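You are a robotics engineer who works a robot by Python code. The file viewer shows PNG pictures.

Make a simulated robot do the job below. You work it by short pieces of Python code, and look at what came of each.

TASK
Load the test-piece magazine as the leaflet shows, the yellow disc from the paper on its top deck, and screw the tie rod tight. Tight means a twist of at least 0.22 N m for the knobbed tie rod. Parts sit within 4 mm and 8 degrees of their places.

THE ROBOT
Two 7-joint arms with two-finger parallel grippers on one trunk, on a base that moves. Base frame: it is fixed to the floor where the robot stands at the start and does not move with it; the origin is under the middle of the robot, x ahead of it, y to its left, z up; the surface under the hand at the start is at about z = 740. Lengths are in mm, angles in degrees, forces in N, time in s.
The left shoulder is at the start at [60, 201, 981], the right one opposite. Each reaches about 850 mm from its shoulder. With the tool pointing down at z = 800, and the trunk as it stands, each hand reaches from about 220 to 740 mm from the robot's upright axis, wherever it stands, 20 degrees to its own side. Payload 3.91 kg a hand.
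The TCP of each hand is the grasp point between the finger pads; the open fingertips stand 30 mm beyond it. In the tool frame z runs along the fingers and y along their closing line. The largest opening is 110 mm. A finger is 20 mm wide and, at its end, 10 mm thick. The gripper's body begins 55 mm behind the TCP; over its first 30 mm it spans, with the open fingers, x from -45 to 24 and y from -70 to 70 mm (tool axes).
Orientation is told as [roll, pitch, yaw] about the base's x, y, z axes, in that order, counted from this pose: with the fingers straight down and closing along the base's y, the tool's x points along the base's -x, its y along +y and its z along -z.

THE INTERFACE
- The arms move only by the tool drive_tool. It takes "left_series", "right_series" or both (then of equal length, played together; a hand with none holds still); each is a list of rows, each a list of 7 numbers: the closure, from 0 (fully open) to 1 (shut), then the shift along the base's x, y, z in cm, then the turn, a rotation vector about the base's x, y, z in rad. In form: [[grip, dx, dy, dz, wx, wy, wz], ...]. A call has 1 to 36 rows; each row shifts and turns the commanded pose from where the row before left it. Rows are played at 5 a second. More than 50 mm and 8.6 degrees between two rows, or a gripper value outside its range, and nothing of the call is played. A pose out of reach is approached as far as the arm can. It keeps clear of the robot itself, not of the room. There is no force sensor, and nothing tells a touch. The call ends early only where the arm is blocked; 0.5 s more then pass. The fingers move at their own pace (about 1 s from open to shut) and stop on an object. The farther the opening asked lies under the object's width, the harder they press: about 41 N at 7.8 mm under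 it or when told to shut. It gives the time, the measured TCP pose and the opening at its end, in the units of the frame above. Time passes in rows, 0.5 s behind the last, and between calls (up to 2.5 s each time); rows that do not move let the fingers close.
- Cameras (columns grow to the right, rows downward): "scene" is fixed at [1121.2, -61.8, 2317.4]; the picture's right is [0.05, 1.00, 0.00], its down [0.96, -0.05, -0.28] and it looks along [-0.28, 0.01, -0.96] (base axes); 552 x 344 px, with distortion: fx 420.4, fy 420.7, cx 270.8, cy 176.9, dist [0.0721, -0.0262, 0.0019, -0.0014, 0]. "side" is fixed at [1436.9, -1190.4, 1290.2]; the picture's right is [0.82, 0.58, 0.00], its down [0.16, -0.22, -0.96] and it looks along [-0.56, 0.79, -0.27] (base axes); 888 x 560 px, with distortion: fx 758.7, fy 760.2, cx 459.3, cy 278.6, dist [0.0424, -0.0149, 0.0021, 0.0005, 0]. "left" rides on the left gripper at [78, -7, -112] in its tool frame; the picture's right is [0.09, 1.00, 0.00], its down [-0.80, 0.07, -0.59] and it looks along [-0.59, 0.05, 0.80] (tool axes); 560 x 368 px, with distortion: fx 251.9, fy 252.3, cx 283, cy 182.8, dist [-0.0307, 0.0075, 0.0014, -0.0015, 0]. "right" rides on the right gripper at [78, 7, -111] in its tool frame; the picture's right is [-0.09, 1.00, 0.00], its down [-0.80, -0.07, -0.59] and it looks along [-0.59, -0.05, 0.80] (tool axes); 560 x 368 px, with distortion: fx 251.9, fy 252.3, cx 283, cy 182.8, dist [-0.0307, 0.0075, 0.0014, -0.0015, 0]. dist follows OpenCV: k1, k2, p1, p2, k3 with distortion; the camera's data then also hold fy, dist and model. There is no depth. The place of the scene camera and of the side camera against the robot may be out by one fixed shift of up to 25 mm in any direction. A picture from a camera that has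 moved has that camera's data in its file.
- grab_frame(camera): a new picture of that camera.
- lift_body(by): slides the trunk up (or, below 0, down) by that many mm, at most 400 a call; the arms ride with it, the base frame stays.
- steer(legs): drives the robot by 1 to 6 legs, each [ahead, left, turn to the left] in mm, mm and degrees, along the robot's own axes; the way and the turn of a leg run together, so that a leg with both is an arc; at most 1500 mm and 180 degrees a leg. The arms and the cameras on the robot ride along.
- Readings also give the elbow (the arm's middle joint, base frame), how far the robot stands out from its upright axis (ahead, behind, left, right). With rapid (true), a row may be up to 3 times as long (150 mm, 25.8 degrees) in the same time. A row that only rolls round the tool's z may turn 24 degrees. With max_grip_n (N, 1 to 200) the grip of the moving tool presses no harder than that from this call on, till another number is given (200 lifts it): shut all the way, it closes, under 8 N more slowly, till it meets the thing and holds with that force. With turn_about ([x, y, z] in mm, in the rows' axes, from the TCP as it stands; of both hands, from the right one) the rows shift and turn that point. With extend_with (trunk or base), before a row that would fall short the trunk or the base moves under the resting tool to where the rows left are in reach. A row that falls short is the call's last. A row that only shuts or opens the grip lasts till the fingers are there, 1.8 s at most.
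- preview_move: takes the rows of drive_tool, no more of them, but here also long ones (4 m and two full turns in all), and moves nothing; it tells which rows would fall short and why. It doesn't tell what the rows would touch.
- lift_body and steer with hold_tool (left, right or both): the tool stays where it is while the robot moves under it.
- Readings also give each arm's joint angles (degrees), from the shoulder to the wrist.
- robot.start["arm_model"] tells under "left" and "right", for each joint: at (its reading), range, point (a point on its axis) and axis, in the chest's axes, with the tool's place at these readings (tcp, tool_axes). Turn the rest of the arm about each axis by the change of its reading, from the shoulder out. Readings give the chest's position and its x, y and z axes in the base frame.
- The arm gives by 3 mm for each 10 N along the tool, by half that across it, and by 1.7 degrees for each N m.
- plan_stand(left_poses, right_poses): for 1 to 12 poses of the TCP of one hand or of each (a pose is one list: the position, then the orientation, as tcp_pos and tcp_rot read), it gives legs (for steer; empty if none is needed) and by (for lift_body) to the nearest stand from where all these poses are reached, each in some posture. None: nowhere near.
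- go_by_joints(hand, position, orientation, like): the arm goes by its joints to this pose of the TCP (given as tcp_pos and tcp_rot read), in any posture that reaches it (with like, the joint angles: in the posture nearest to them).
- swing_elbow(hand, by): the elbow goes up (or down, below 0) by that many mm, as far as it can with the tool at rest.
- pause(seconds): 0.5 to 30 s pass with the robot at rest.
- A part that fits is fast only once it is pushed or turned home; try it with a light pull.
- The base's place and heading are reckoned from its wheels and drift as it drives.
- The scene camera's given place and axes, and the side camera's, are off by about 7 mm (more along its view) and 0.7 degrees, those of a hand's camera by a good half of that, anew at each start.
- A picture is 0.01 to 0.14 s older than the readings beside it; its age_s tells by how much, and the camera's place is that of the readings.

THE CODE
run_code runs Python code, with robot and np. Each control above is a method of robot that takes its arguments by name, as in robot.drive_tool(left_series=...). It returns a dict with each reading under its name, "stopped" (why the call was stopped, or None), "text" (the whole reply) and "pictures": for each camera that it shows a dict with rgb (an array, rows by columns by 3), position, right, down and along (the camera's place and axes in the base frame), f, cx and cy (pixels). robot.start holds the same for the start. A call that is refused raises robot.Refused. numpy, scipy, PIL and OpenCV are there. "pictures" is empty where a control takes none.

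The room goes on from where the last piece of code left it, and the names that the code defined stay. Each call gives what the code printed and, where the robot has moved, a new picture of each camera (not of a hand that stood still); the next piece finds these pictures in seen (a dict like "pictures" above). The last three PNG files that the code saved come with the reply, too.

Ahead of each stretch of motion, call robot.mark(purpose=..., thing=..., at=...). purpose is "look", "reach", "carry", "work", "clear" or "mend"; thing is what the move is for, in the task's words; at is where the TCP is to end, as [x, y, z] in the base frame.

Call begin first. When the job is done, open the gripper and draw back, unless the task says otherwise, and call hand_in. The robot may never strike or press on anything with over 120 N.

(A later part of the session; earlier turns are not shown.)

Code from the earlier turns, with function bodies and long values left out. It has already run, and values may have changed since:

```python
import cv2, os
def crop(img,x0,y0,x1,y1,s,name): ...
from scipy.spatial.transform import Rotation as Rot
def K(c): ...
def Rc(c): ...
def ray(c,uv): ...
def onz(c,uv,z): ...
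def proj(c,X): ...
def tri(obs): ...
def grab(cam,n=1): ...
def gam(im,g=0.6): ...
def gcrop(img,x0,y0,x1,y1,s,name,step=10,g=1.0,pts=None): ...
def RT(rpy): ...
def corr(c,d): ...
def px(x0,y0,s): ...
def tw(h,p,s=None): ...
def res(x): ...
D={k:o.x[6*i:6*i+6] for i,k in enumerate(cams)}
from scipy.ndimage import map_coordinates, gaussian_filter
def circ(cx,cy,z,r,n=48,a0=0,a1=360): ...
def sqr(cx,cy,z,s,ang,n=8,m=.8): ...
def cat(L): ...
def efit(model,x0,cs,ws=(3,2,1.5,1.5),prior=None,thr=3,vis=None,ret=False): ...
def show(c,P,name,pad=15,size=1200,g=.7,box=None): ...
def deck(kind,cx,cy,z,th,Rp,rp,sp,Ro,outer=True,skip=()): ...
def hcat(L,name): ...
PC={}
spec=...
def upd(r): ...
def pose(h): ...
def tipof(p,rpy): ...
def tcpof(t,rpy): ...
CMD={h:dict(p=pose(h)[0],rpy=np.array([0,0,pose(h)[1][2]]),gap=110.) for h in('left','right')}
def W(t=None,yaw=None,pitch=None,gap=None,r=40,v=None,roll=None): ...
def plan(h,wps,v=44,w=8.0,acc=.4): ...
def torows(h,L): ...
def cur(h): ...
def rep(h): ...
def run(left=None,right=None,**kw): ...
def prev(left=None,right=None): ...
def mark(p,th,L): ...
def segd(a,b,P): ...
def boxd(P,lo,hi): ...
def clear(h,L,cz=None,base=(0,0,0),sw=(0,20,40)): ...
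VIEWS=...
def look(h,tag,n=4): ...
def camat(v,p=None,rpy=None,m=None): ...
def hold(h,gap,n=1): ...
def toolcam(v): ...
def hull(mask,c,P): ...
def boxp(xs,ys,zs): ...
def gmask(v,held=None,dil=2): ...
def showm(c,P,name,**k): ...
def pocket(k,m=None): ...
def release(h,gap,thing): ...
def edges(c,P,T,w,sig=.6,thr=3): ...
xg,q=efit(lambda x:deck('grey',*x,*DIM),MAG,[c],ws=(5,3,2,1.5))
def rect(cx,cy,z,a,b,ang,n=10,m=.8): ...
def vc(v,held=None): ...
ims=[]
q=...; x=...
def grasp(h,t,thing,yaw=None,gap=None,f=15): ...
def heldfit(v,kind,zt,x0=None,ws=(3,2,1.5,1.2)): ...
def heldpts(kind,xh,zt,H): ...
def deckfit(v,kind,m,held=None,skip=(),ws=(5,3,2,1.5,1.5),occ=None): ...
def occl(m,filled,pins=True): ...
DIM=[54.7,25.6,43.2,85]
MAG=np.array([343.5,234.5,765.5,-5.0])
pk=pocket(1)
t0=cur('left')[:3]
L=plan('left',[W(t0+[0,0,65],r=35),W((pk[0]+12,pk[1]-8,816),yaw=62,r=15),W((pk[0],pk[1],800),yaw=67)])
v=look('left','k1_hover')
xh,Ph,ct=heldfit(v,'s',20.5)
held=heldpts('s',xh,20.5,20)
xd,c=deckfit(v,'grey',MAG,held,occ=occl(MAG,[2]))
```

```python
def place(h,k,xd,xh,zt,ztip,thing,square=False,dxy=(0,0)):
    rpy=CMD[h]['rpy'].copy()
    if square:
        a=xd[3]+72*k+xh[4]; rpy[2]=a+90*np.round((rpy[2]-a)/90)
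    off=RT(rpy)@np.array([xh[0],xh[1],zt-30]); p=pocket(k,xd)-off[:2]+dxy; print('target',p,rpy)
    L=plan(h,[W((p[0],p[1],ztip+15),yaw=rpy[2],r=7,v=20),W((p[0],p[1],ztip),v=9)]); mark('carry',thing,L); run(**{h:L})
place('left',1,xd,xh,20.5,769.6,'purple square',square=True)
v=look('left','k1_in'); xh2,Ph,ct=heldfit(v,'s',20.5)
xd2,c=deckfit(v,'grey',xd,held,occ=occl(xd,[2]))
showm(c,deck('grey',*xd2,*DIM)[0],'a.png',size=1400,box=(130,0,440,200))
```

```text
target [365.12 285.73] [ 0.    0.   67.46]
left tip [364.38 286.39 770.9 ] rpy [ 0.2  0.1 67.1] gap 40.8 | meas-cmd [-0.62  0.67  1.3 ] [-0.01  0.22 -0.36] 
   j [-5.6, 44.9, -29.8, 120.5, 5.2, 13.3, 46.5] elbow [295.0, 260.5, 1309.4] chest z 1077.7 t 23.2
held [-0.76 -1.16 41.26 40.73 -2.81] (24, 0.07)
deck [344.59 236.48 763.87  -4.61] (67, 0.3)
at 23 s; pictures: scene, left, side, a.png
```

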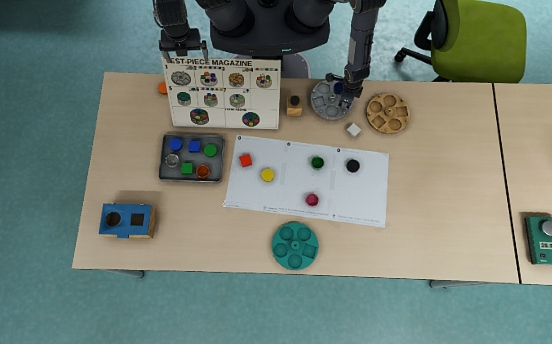

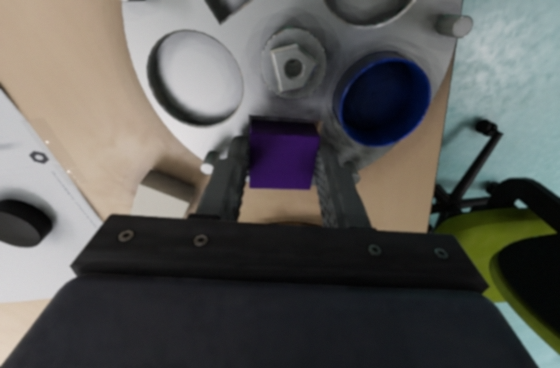

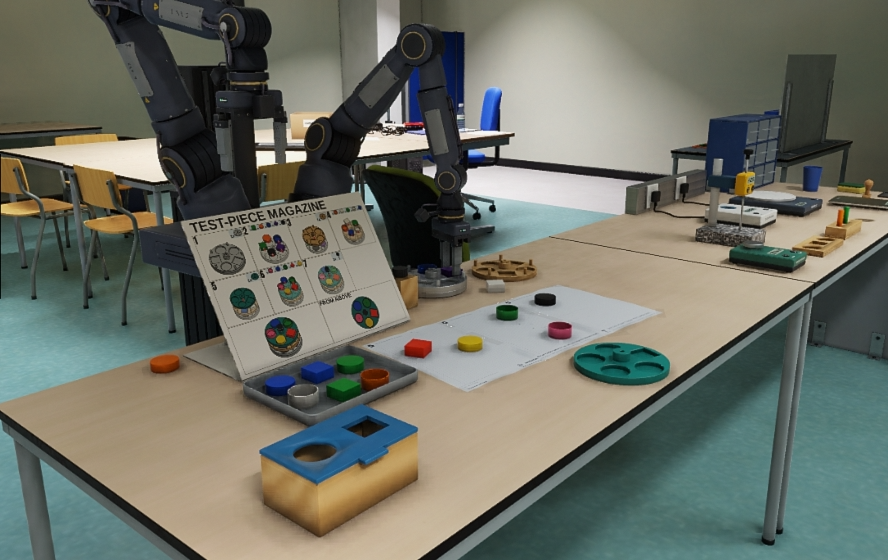

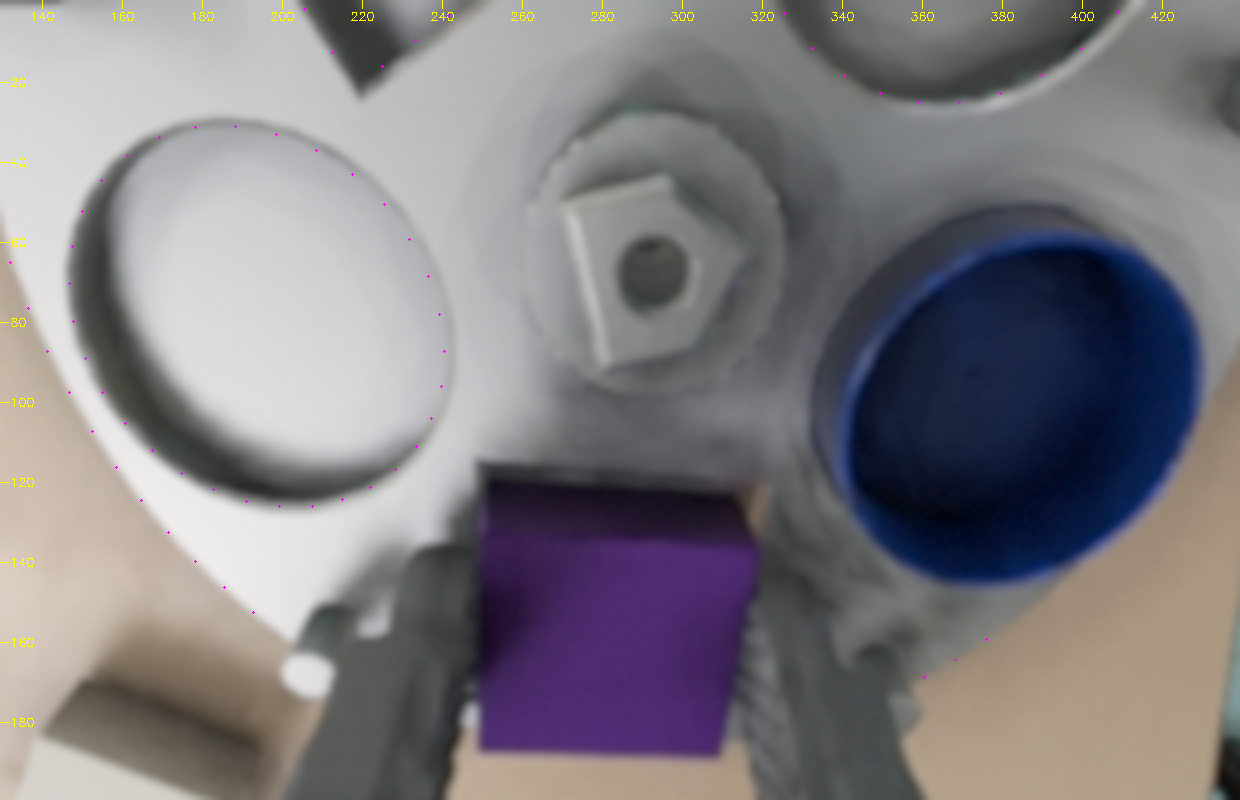

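```python
def totool(v,X): return (np.array(X)-v['cmd']['p'])@RT(v['cmd']['rpy'])
vh,vi=VIEWS[-2],VIEWS[-1]
for vv_,uv in((vh,[(253.5,99),(318,104),(290.3,56)]),(vi,[(248.7,115),(322,120),(292.5,68)])):
    c=camat(vv_); X=onz(c,uv,765); X[2]=onz(c,uv[2],786); print(X,totool(vi,X))
hcat([gcrop(vv_['c']['rgb'],225,90,345,200,7,None,g=.6) for vv_ in(vh,vi)],'a.png')
sdn=grab('side',4); gcrop(sdn['rgb'],405,245,485,305,14,'b.png',g=.7)
```

```text
[[376.8  257.44 765.  ]
 [335.13 274.65 765.  ]
 [343.81 235.62 786.  ]] [[ 21.65 -21.63  34.6 ]
 [ 21.73  23.45  34.6 ]
 [ 54.45   0.47  13.6 ]]
[[376.94 257.96 765.  ]
 [336.14 274.12 765.  ]
 [344.01 236.18 786.  ]] [[ 21.11 -21.56  34.6 ]
 [ 21.84  22.32  34.6 ]
 [ 53.85   0.5   13.6 ]]
at 23 s; pictures: a.png, b.png
```

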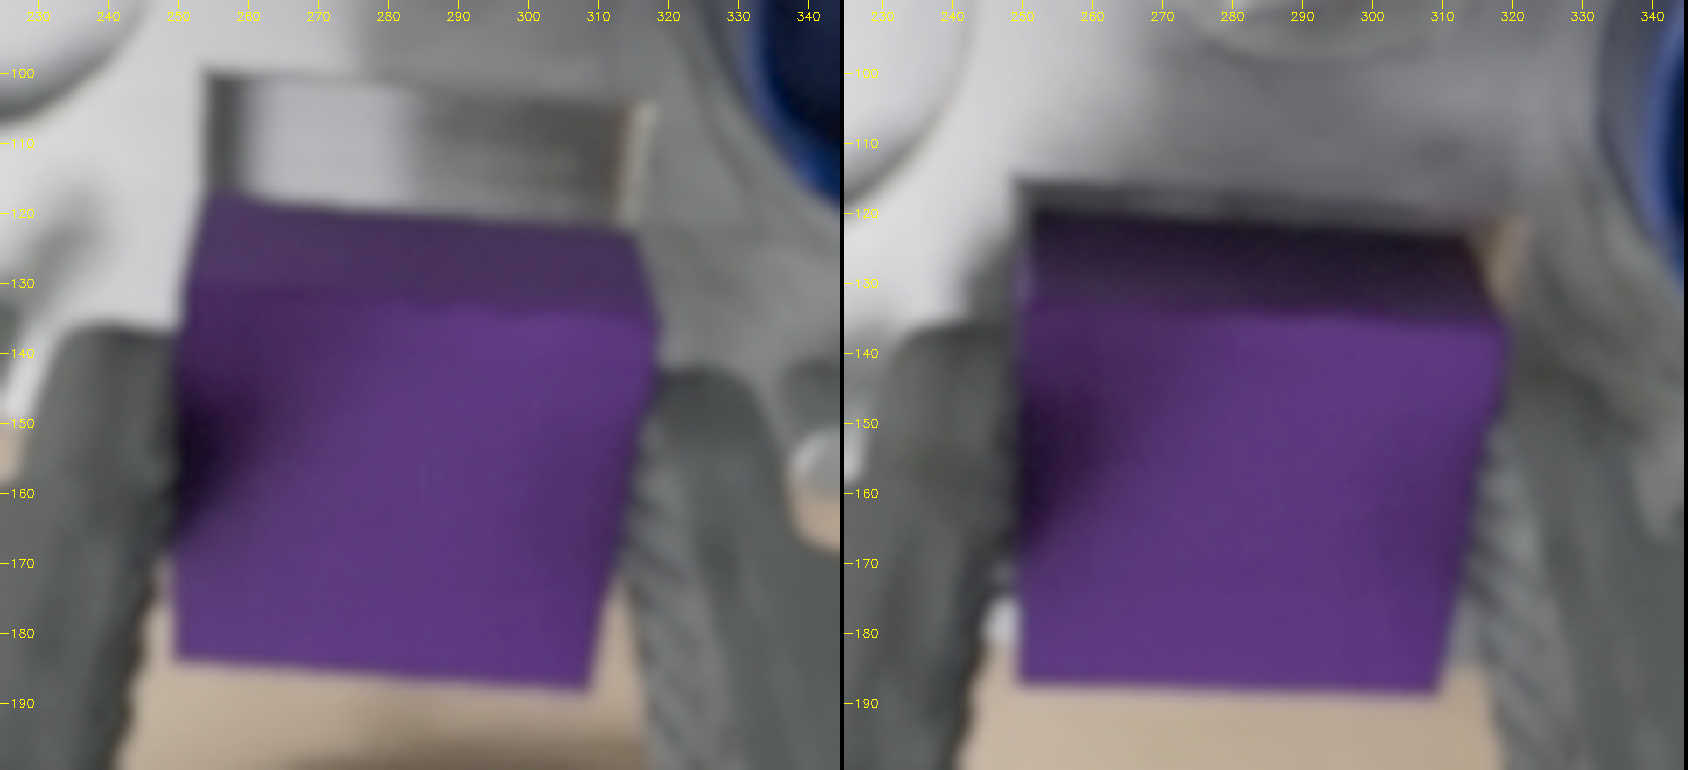

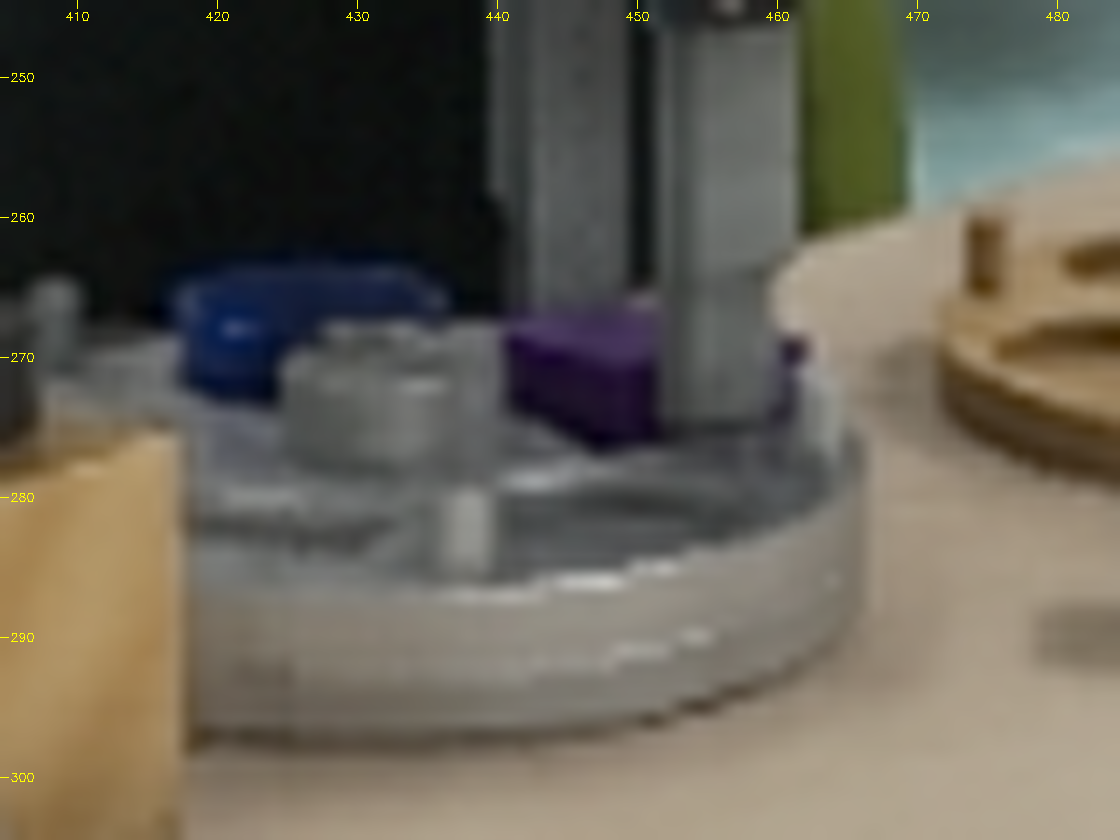

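```python
t0=cur('left')[:3]; ty=RT(CMD['left']['rpy'])[:,1]
L=plan('left',[W(t0+1.3*ty,v=9)]); mark('mend','purple square',L); q=L[-1].copy(); L+=[q.copy()]; q[6]=48
run(left=L+[q])
v=look('left','k1_rel')
hcat([gcrop(vv_['c']['rgb'],225,90,345,200,7,None,g=.6) for vv_ in(vi,v)],'a.png')
```

```text
left tip [362.83 288.13 770.6 ] rpy [-0.1  0.1 66.9] gap 47.8 | meas-cmd [-1.12  1.97  1.  ] [-0.13 -0.05 -0.56] 
   j [-5.0, 44.7, -29.5, 120.9, 5.2, 12.5, 46.2] elbow [297.1, 262.0, 1309.6] chest z 1077.8 t 24.4
at 24 s; pictures: scene, left, side, a.png
```

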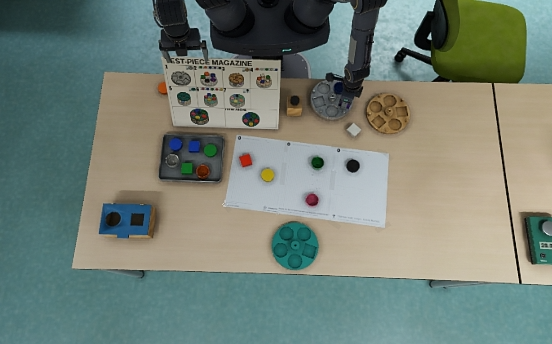

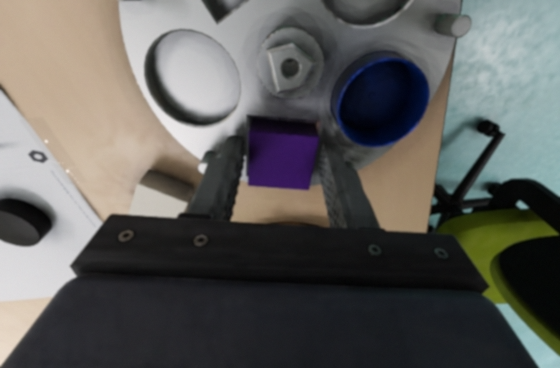

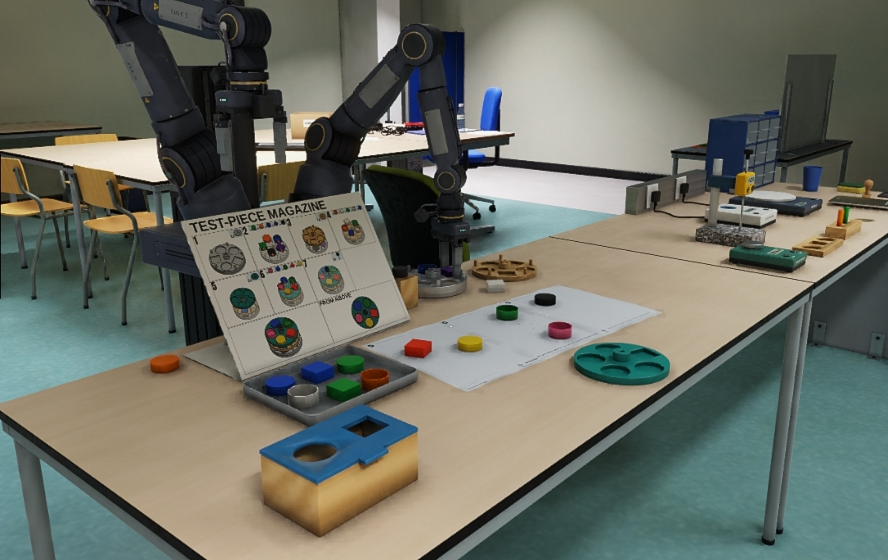

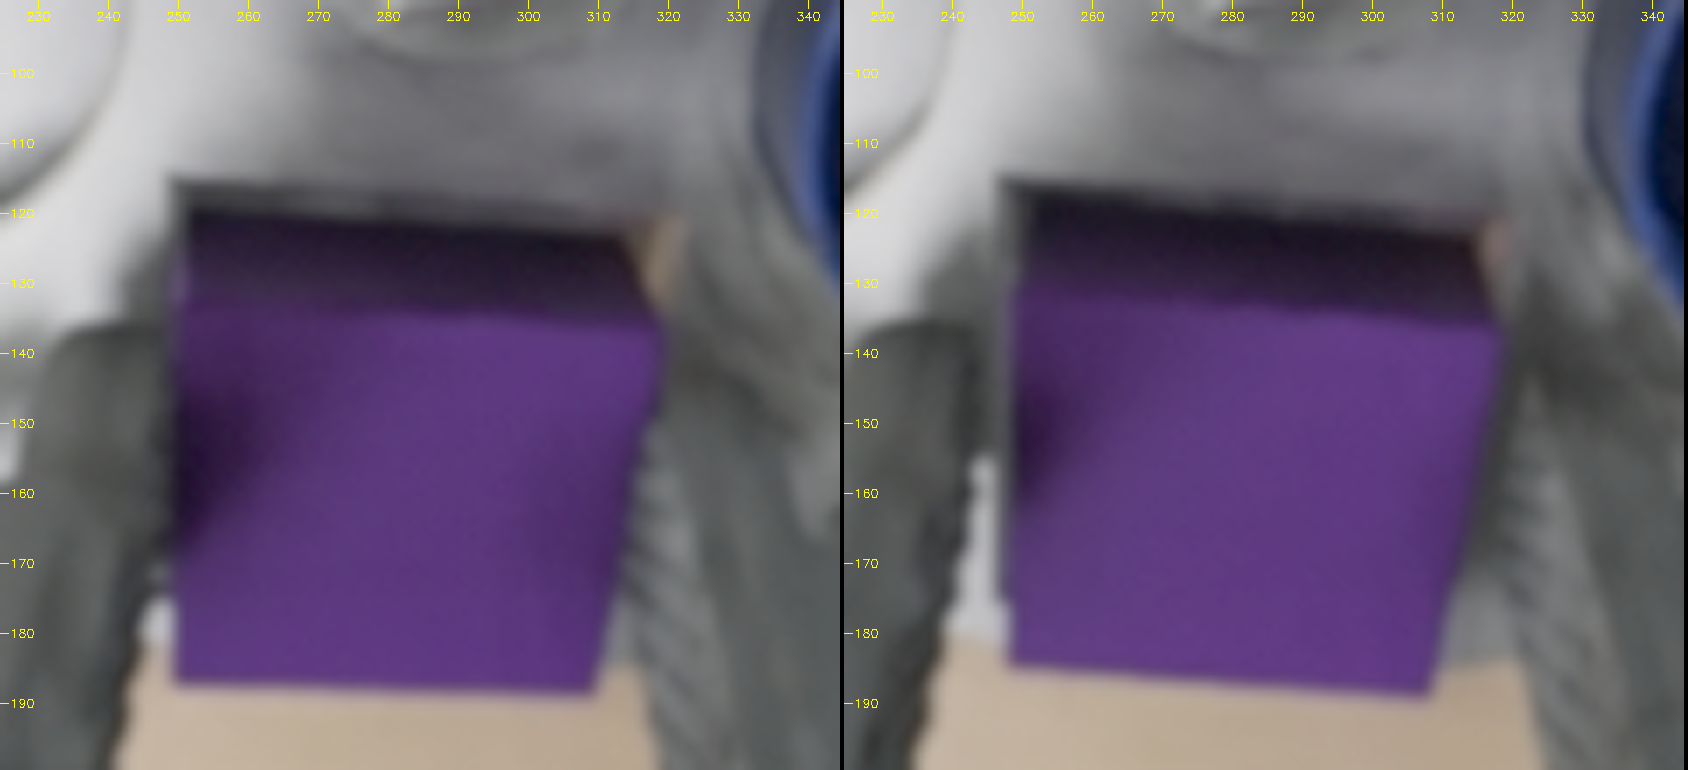

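```python
def reach(h,t,thing,yaw,gap,via=(),up=55,pitch=0,other=None):
    t0=cur(h)[:3]; t=np.array(t,float)
    wp=[W(t0+[0,0,up],r=30)]+list(via)
    last=wp[-1]['t']; d=t[:2]-np.array(last[:2]); d/=np.linalg.norm(d)
    wp+=[W(np.r_[t[:2]-d*18,max(t[2]+25,min(last[2],t[2]+45))],yaw=yaw,pitch=pitch,gap=gap,r=30),W(t)]
    L=plan(h,wp); clear(h,L); mark('reach',thing,L); run(**{h:L},**(other or {}))
P=PC['black']; reach('left',(P[0],P[1],785),'black disc',yaw=20,gap=62)
v=look('left','black_hover'); c=vc(v)
x,q=efit(lambda x:circ(x[0],x[1],756.3,x[2],64),[P[0],P[1],24],[c],ws=(5,3,2,1.5)); print(x,q)
showm(c,circ(x[0],x[1],756.3,x[2])[0],'a.png',pad=30,size=800)
def fixed(k,n=4): return corr(grab(k,n),D[k])
sdn=fixed('side'); pk=pocket(1,np.array([344.3,233.3,765.5,-5])); pk2=pocket(2,np.array([344.3,233.3,765.5,-5]))
show(sdn,np.vstack([rect(pk[0],pk[1],778.7,38,40,67)[0],circ(pk2[0],pk2[1],779.7,23.4)[0],circ(344.3,233.3,765.5,85,90)[0]]),'b.png',pad=8)
```

```text
left leaflet clearance hand 156 (row 0) arm 195 (row 10); shoulder-wrist 319..577; rows 11
left tip [625.74 288.1  784.7 ] rpy [-0.2  0.  19.8] gap 61.8 | meas-cmd [-2.06 -1.06 -0.3 ] [-0.19 -0.07 -0.2 ] 
   j [2.7, 66.4, -16.8, 56.2, -5.1, 55.0, 13.4] elbow [368.0, 264.0, 1199.2] chest z 1078.3 t 27.1
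[626.05 294.88  26.42] (39, 0.35)
at 27 s; pictures: scene, left, side, a.png, b.png
```

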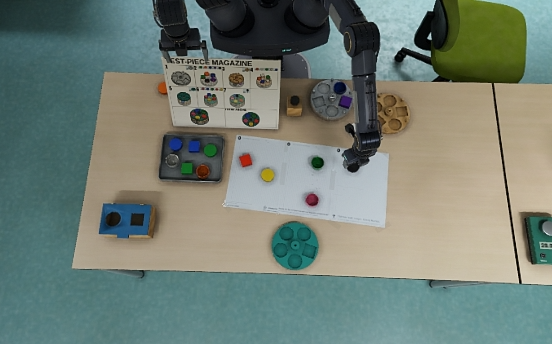

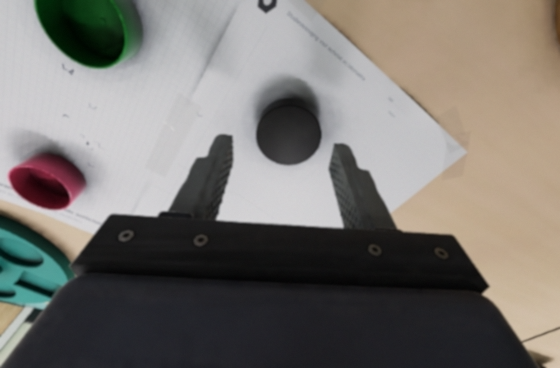

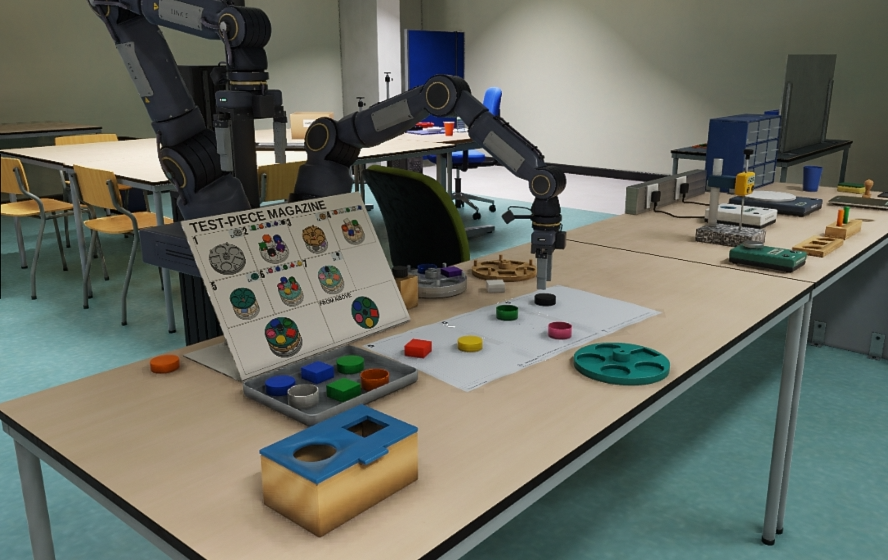

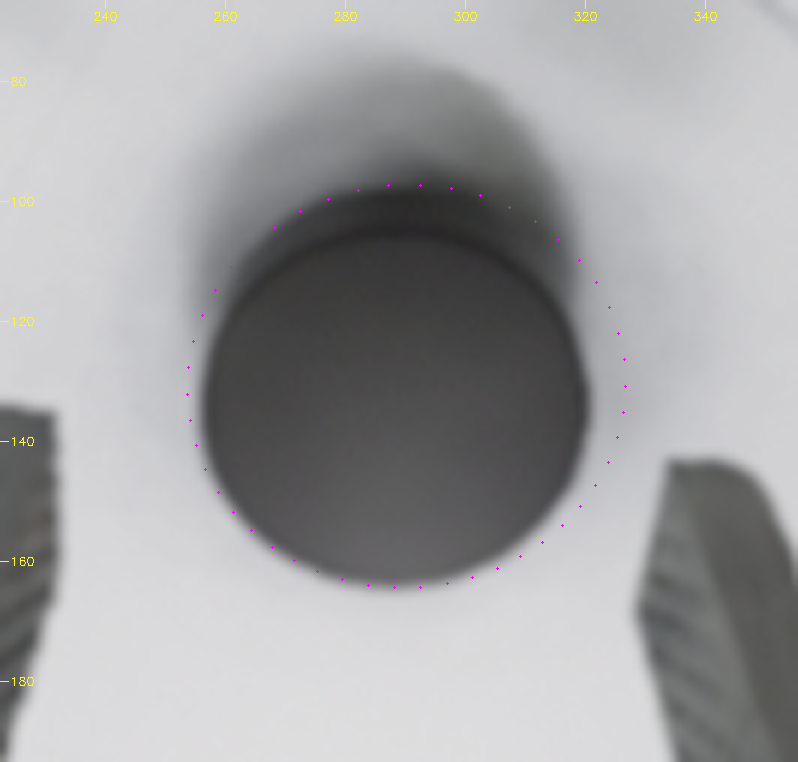

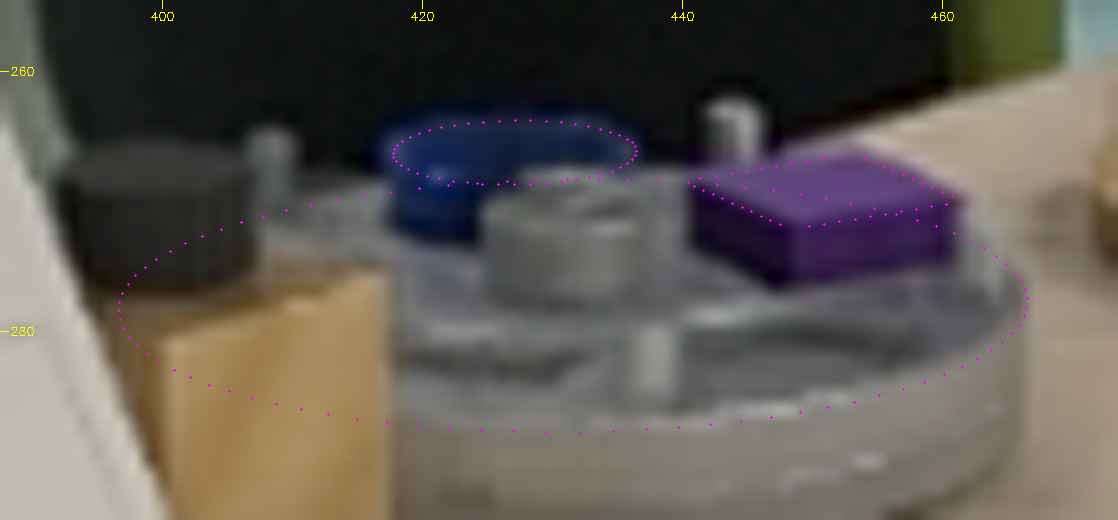

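```python
def cylm(cx,cy,zt,r,H,campos,near_top=True):
    a=np.degrees(np.arctan2(cy-campos[1],cx-campos[0]))
    L=[circ(cx,cy,zt,r,40,a-95,a+95+4.75),circ(cx,cy,zt-H,r,16,a+125,a+235+6)]
    if near_top: L.append(circ(cx,cy,zt,r,12,a+130,a+230+8))
    return cat(L)
def score(c,P,T):
    if '_g' not in c: c['_g']=[gaussian_filter(c['rgb'][...,i].astype(float),.6) for i in range(3)]
    u=proj(c,P); t=proj(c,P+T*.2)-u; t/=np.linalg.norm(t,axis=1)[:,None]+1e-9; nn=np.c_[t[:,1],-t[:,0]]
    g=np.sqrt(sum((map_coordinates(f,(u+nn)[:,::-1].T,order=1,mode='nearest')-map_coordinates(f,(u-nn)[:,::-1].T,order=1,mode='nearest'))**2 for f in c['_g']))
    if 'mask' in c: g=g*~c['mask'][np.clip(u[:,1].round().astype(int),0,367),np.clip(u[:,0].round().astype(int),0,559)]
    return np.sqrt(g).sum()
def coarse(c,model,x0,rng=7,st=1.):
    best=max(((score(c,*model(np.r_[x0[0]+dx,x0[1]+dy,x0[2:]])),dx,dy) for dx in np.arange(-rng,rng+.1,st) for dy in np.arange(-rng,rng+.1,st)))
    x=np.array(x0,float); x[0]+=best[1]; x[1]+=best[2]; return x
def findp(v,n,zt,H=None):
    c=vc(v); P=PC[n]; k=spec[n][0]
    if k=='s':
        m=lambda x:rect(x[0],x[1],zt,x[2],x[3],x[4]); x0=[P[0],P[1],40,40,P[4]]; pr=[9,9,3,3,9]
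    else:
        H=H or (16 if k=='d' else 21); m=lambda x:cylm(x[0],x[1],zt,x[2],H,c['position'],k=='d'); x0=[P[0],P[1],24 if k=='d' else 23.3]; pr=[9,9,.5]
    x0=coarse(c,m,np.array(x0)); x,q=efit(m,x0,[c],ws=(1.5,1.2,1,1),prior=pr); print(n,x,q)
    return x,c,m(x)[0]
xb,c,Pm=findp(v,'black',756.3); showm(c,Pm,'a.png',pad=20,size=800)
for vv_ in VIEWS:
    if vv_['h']=='left':
        R=RT(vv_['cmd']['rpy']) if 'cmd' in vv_ else None
        if R is not None: print(vv_['tag'],'tcp-cmd',vv_['p']-vv_['cmd']['p'],'cam-cmd',vv_['c']['position']-R@np.array([78,-7,-112.])-vv_['cmd']['p'])
for vv_ in VIEWS:
    if vv_['tag'] in('k1_hover','k1_in','k1_rel','k2_hover','k2_in','purple_hover'):
        c=vc(vv_,held if vv_['tag'][0]=='k' else None); 
        mk=c['mask'].astype(np.uint8)
        for P_ in occl(MAG,[2] if vv_['tag'][:2]!='k2' else []): hull(mk,c,P_)
        c['mask']=mk>0
        x,q=efit(lambda x:deck('grey',*x,85),list(MAG)+DIM[:3],[c],ws=(5,3,2,1.5,1.5),prior=[20,20,5,10,2,2,2]); print(vv_['tag'],x,q)
        if vv_['tag']=='k1_rel': showm(c,deck('grey',*x,85)[0],'b.png',size=1500)
```

```text
black [629.06 294.76  23.8 ] (53, 0.07)
up tcp-cmd [ 0.6 -1.2 -0.3] cam-cmd [ 0.98  0.57 -0.1 ]
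bluecap_hover tcp-cmd [ 0.9 -0.8 -0.2] cam-cmd [-0.54 -0.79  0.1 ]
bluecap_grip tcp-cmd [-0.13  0.65  1.2 ] cam-cmd [ 0.63 -0.34  1.1 ]
k2_hover tcp-cmd [0.45 1.74 1.2 ] cam-cmd [1.81 0.55 1.9 ]
k2_in tcp-cmd [-1.06  1.33  1.9 ] cam-cmd [-0.6   0.54  1.2 ]
purple_hover tcp-cmd [0.24 1.56 0.2 ] cam-cmd [-0.05  2.46 -0.3 ]
k1_hover tcp-cmd [-0.67  1.75  1.8 ] cam-cmd [ 0.06 -0.22  2.3 ]
k1_in tcp-cmd [-0.62  0.67  1.3 ] cam-cmd [-0.68 -0.31  3.  ]
k1_rel tcp-cmd [-1.12  1.97  1.  ] cam-cmd [-1.78  0.49  1.8 ]
black_hover tcp-cmd [-2.06 -1.06 -0.3 ] cam-cmd [-1.86 -0.61  0.7 ]
k2_hover [342.8  235.88 765.42  -5.09  54.24  26.24  44.64] (101, 0.22)
k2_in [343.47 236.34 764.31  -5.86  54.14  25.18  44.22] (80, 0.15)
purple_hover [343.87 234.25 765.54  -5.41  54.5   25.6   42.77] (70, 0.23)
k1_hover [343.61 235.56 765.75  -4.29  54.33  26.18  44.32] (87, 0.28)
k1_in [343.9  235.95 764.39  -3.9   54.28  26.39  43.84] (74, 0.19)
k1_rel [343.77 235.88 764.73  -4.16  54.42  26.27  44.99] (71, 0.19)
at 27 s; pictures: a.png, b.png
```

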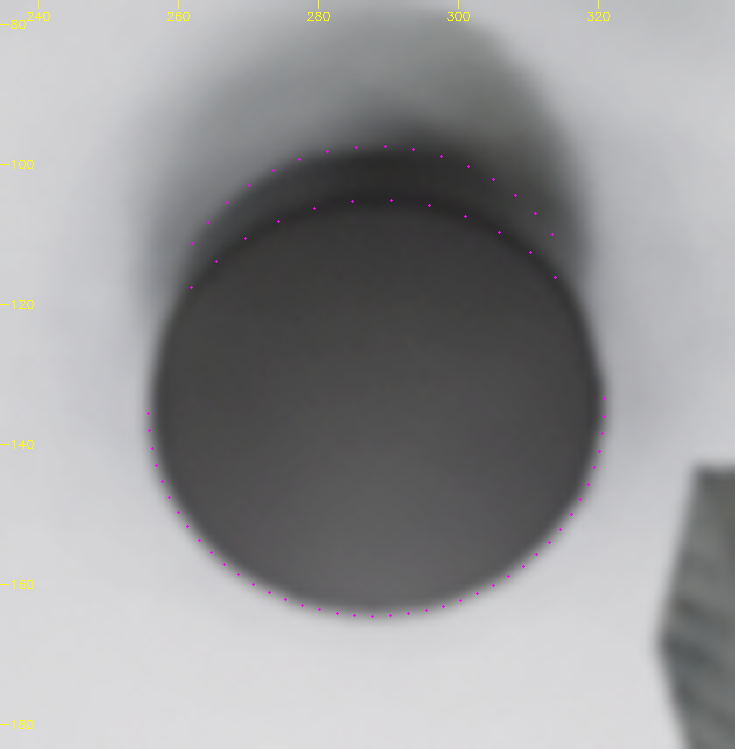

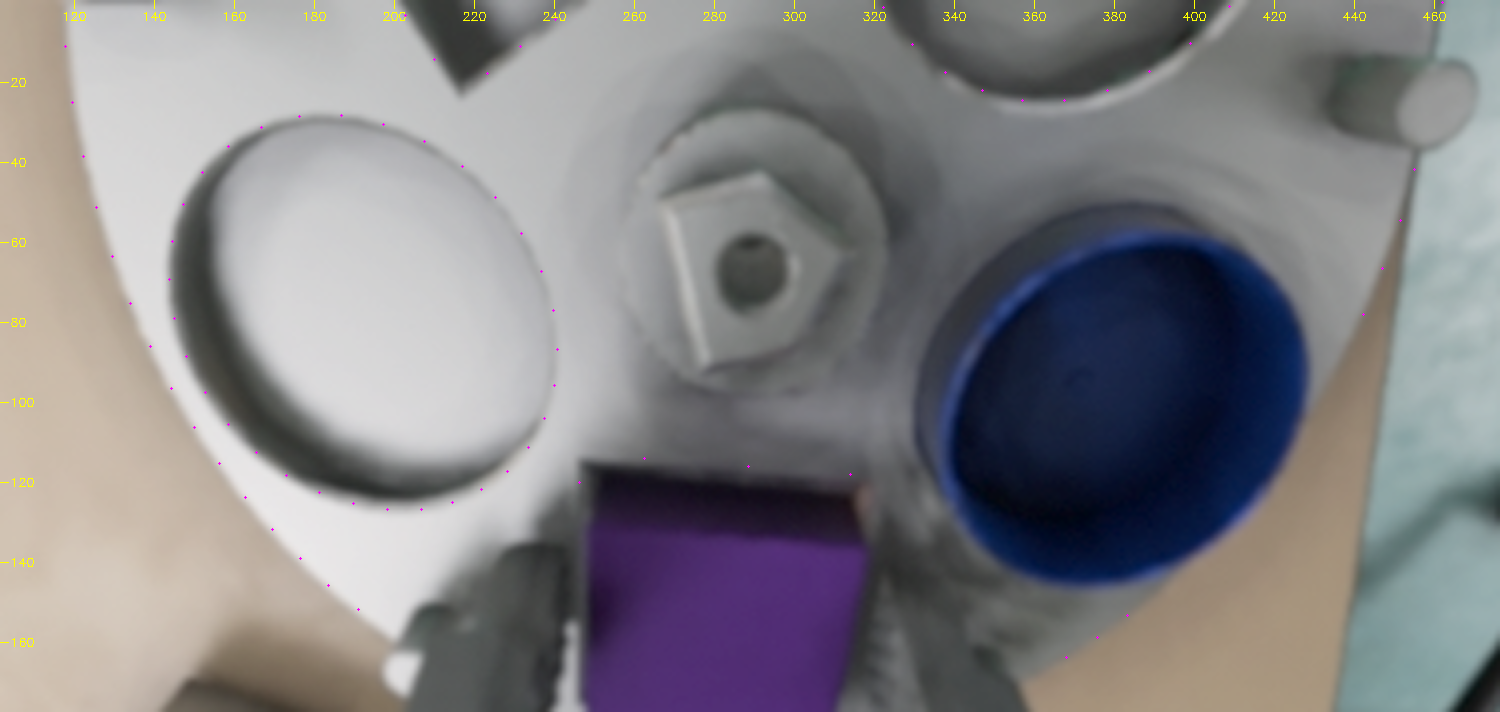

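```python
DIM=[54.3,26.1,44.2,85]; MAG=np.array([343.6,235.5,765.3,-4.9])
def carry(h,k,yaw,ztip,thing,via=(),up=60,pitch=None,zsafe=None,m=None):
    t0=cur(h)[:3]; pk=pocket(k,m); zs=zsafe or ztip+42
    wp=[W(t0+[0,0,up],r=35)]+list(via); last=np.array(wp[-1]['t'],float); d=pk-last[:2]; d/=np.linalg.norm(d)
    wp+=[W(np.r_[pk,zs],yaw=yaw,pitch=pitch,r=16),W(np.r_[pk,ztip],v=22)]
    L=plan(h,wp); clear(h,L); mark('carry',thing,L); return L
grasp('left',(xb[0],xb[1],749.3),'black disc',gap=60)
L=carry('left',0,-5,781,'black disc',up=62); run(left=L)
v=look('left','k0_hover'); 
def heldround(v,zt,H,disc=True):
    ct=toolcam(v); ct['mask']=gmask(v,dil=0); m=lambda x:cylm(x[0],x[1],zt,x[2],H,ct['position'],disc)
    x0=coarse(ct,m,np.array([0,0,v['gap']/2-.2]),rng=3,st=.5); x0[1]=np.clip(x0[1],-.5,.5)
    x,q=efit(m,x0,[ct],ws=(1.5,1.2,1,1),prior=[9,.5,.3]); print('held',x,q); return x,m(x)[0],ct
xh,Ph,ct=heldround(v,23,16); held=heldpts('d',xh,23,16)
xd,c=deckfit(v,'grey',MAG,held,occ=occl(MAG,[1,2]))
showm(c,deck('grey',*xd,*DIM)[0],'a.png',size=1400,box=(130,0,440,200)); show(ct,Ph,'b.png',size=700)
```

```text
left tip [630.89 294.08 750.4 ] rpy [-0.2  0.1 19.8] gap 48.3 | meas-cmd [ 1.84 -0.56  1.1 ] [-0.22  0.03 -0.2 ] 
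   j [4.9, 71.0, -16.5, 52.6, -4.9, 53.6, 12.7] elbow [375.7, 265.0, 1170.8] chest z 1078.3 t 29.8
left leaflet clearance hand 134 (row 8) arm 175 (row 10); shoulder-wrist 341..583; rows 11
left tip [396.5  229.95 782.9 ] rpy [ 0.1  0.  -5.2] gap 48.3 | meas-cmd [-1.2  -0.96  1.9 ] [ 0.1  -0.01 -0.2 ] 
   j [-8.6, 45.0, -20.1, 116.7, -18.6, 18.8, 6.7] elbow [295.3, 248.1, 1314.2] chest z 1078.3 t 32.3
held [ 2.98  0.07 23.24] (40, 0.07)
deck [343.48 237.75 763.04  -4.66] (72, 0.25)
at 32 s; pictures: scene, left, side, a.png, b.png
```

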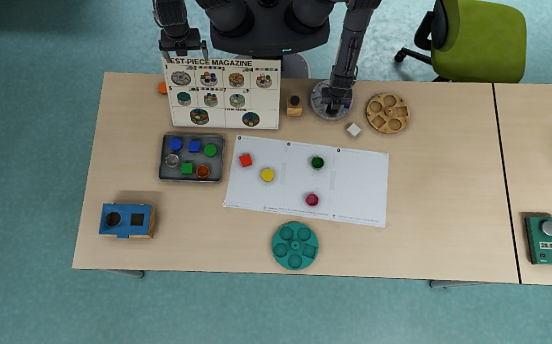

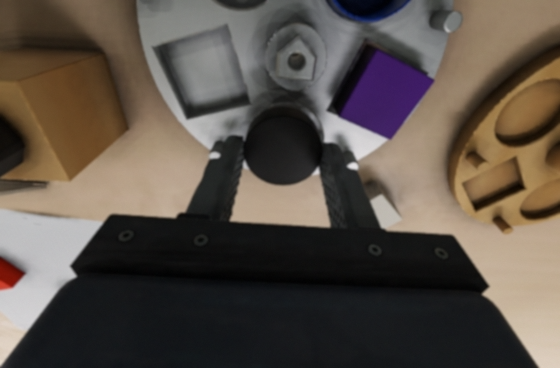

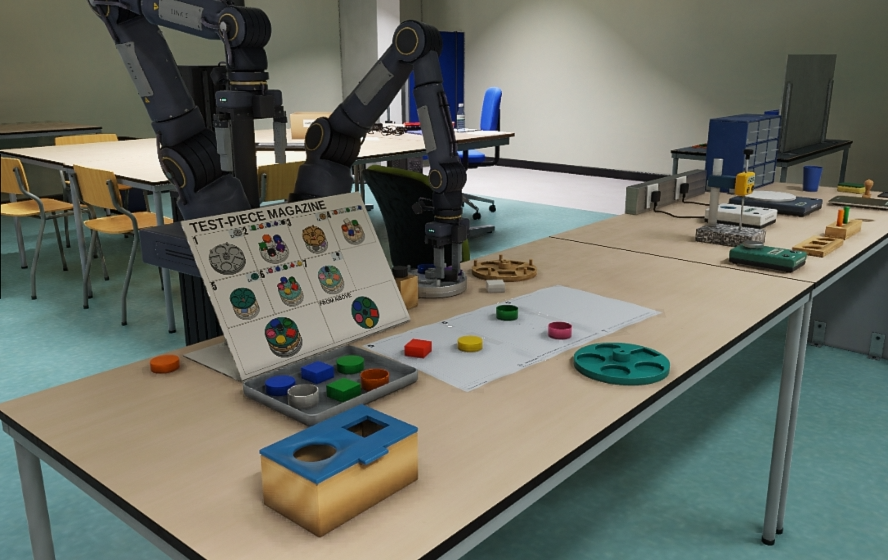

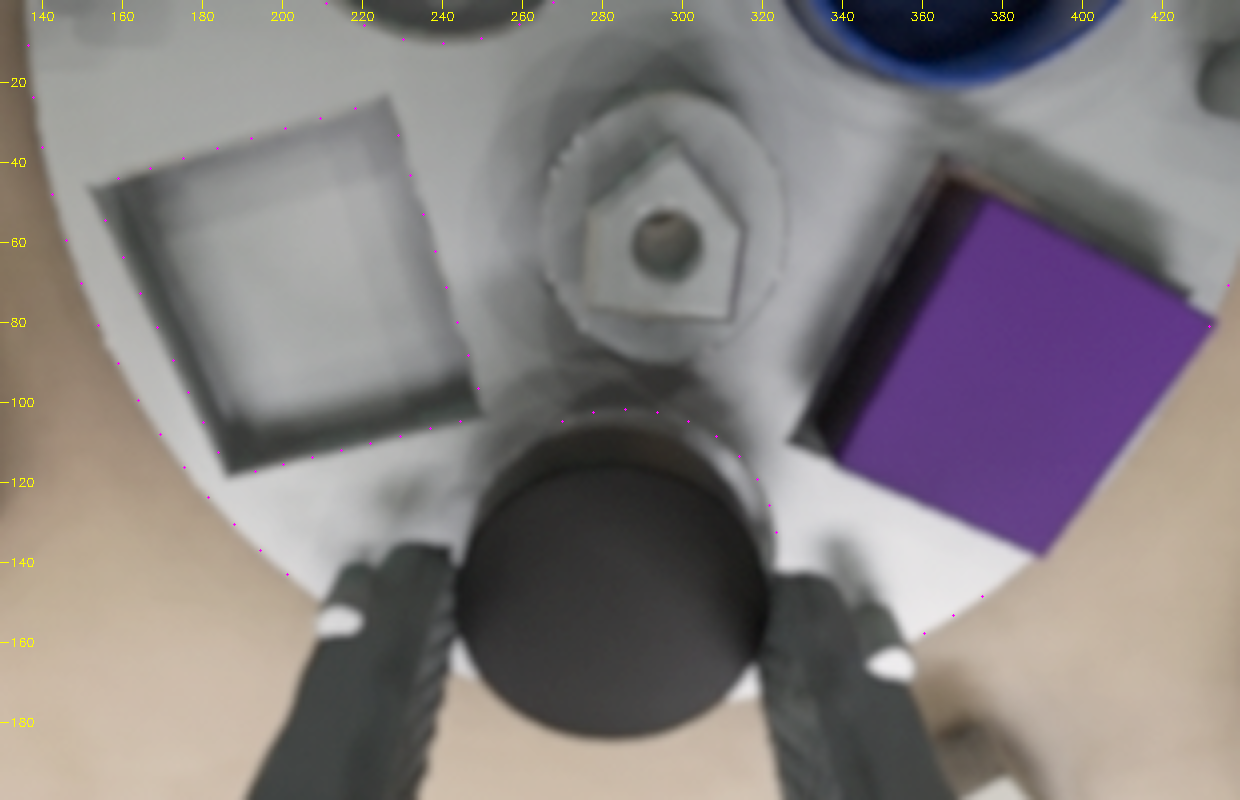

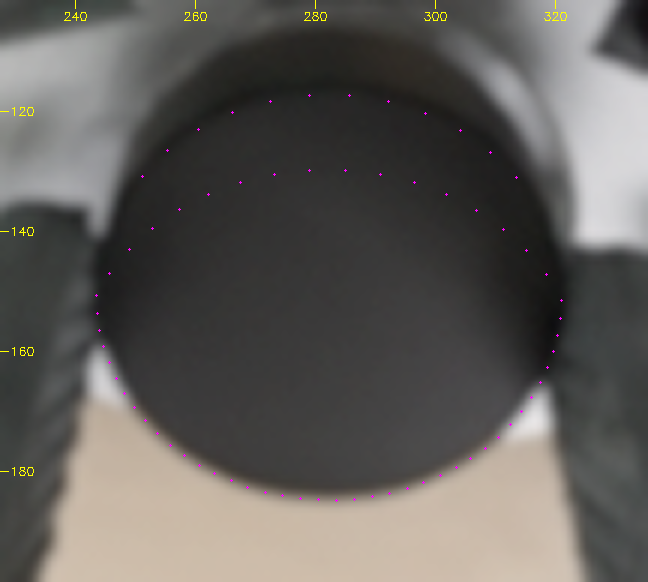

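```python
def heldround(v,zt,H,disc=True):
    ct=toolcam(v); ct['mask']=gmask(v,dil=0); m=lambda x:cylm(x[0],x[1],zt,x[2],-H,ct['position'],disc)
    x0=coarse(ct,m,np.array([0,0,v['gap']/2-.2]),rng=5,st=.5); x0[1]=np.clip(x0[1],-.5,.5)
    x,q=efit(m,x0,[ct],ws=(1.5,1.2,1,1),prior=[9,.5,.3]); print('held',x,q); return x,m(x)[0],ct
xh,Ph,ct=heldround(v,24,16); show(ct,Ph,'b.png',size=700); held=heldpts('d',xh,24,16)
xd,c=deckfit(v,'grey',xd,held,occ=occl(xd,[1,2]),ws=(2,1.5,1.5))
def offs(h,k,xd,xh,zt,rpy=None):
    rpy=CMD[h]['rpy'] if rpy is None else rpy
    return pocket(k,xd)-(RT(rpy)@np.array([xh[0],xh[1],zt-30]))[:2]
print(offs('left',0,xd,xh,24)-cur('left')[:2])
```

```text
held [ 2.82  0.08 23.76] (49, 0.1)
deck [343.53 237.75 763.02  -4.69] (71, 0.19)
[2.75 2.12]
at 32 s; pictures: b.png
```

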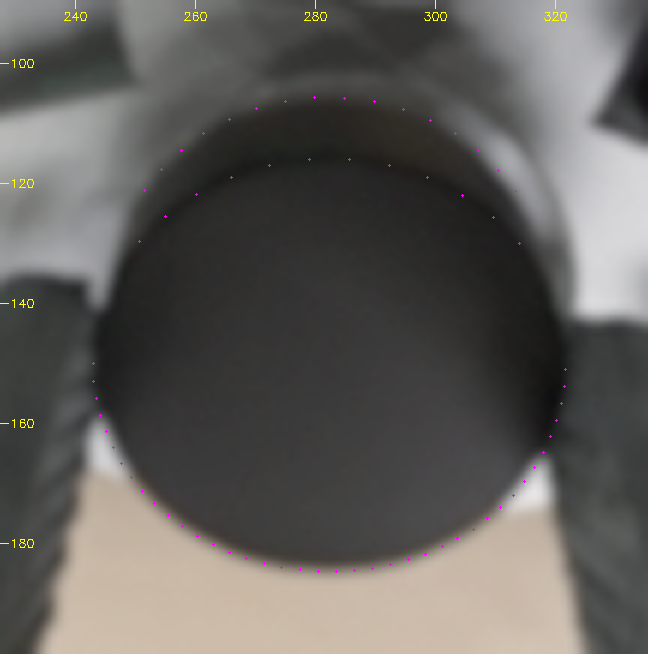

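```python
def insert(h,kind,k,xd,xh,zt,H,thing,held,filled,square=False,tol=.9,pins=True,depth=6.3):
    """lower with the measured correction to 2 mm over the rim, look, then go down to the pocket floor"""
    below=zt+H-30
    for it in range(3):
        rpy=CMD[h]['rpy'].copy()
        if square: a=xd[3]+72*k+xh[4]; rpy[2]=a+90*np.round((rpy[2]-a)/90)
        p=offs(h,k,xd,xh,zt,rpy); e=p-cur(h)[:2]; print('error',e,'yaw',rpy[2]-CMD[h]['rpy'][2],'gap below',cur(h)[2]-below-xd[2])
        if np.linalg.norm(e)<tol or it==2: break
        z=min(cur(h)[2],xd[2]+below+(3 if it==0 else 1.5))
        L=plan(h,[W((p[0],p[1],z),yaw=rpy[2],v=6)]); mark('carry',thing,L); run(**{h:L})
        v=look(h,'align'); xd,c=deckfit(v,kind,xd,held,occ=occl(xd,filled,pins),ws=(4,2,1.5,1.5))
    if np.linalg.norm(e)>1.5: print('NOT ALIGNED'); return xd
    z=xd[2]-depth+below+.2
    L=plan(h,[W((p[0],p[1],z),yaw=rpy[2],v=5)]); mark('carry',thing,L); run(**{h:L})
    v=look(h,'in'); xd2,c=deckfit(v,kind,xd,held,occ=occl(xd,filled,pins),ws=(4,2,1.5,1.5))
    print('final error',offs(h,k,xd2,xh,zt)-cur(h)[:2],'bottom below rim',xd2[2]-(cur(h)[2]-below))
    hcat([gcrop(vv_['c']['rgb'],215,80,355,210,6,None,g=.6,step=20) for vv_ in(VIEWS[-2],v)],'a.png')
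    return xd2
xd=insert('left','grey',0,xd,xh,24,16,'black disc',held,[1,2])
xh2,_,_=heldround(VIEWS[-1],24,16)
```

```text
error [2.75 2.12] yaw 0.0 gap below 7.979401366122943
left tip [400.66 231.95 780.  ] rpy [ 0.1 -0.1 -5.2] gap 48.3 | meas-cmd [ 0.15 -1.08  3.98] [ 0.09 -0.11 -0.2 ] 
   j [-7.7, 45.8, -19.9, 116.0, -18.7, 18.4, 6.3] elbow [300.8, 252.2, 1312.0] chest z 1078.3 t 33.0
deck [343.69 237.43 762.3   -4.84] (71, 0.2)
error [ 0.15 -0.46] yaw 0.0 gap below 3.718871779379242
left tip [400.25 231.5  770.6 ] rpy [ 0.   0.1 -5.2] gap 48.3 | meas-cmd [-0.3  -1.02  4.4 ] [ 0.01  0.1  -0.2 ] 
   j [-7.0, 47.5, -19.8, 115.3, -18.6, 17.4, 6.3] elbow [305.3, 249.2, 1303.8] chest z 1078.1 t 33.8
deck [343.73 236.86 762.09  -4.93] (65, 0.13)
final error [ 0.03 -0.65] bottom below rim 5.884702234798965
held [ 3.45  0.06 24.09] (48, 0.18)
at 34 s; pictures: scene, left, side, a.png
```

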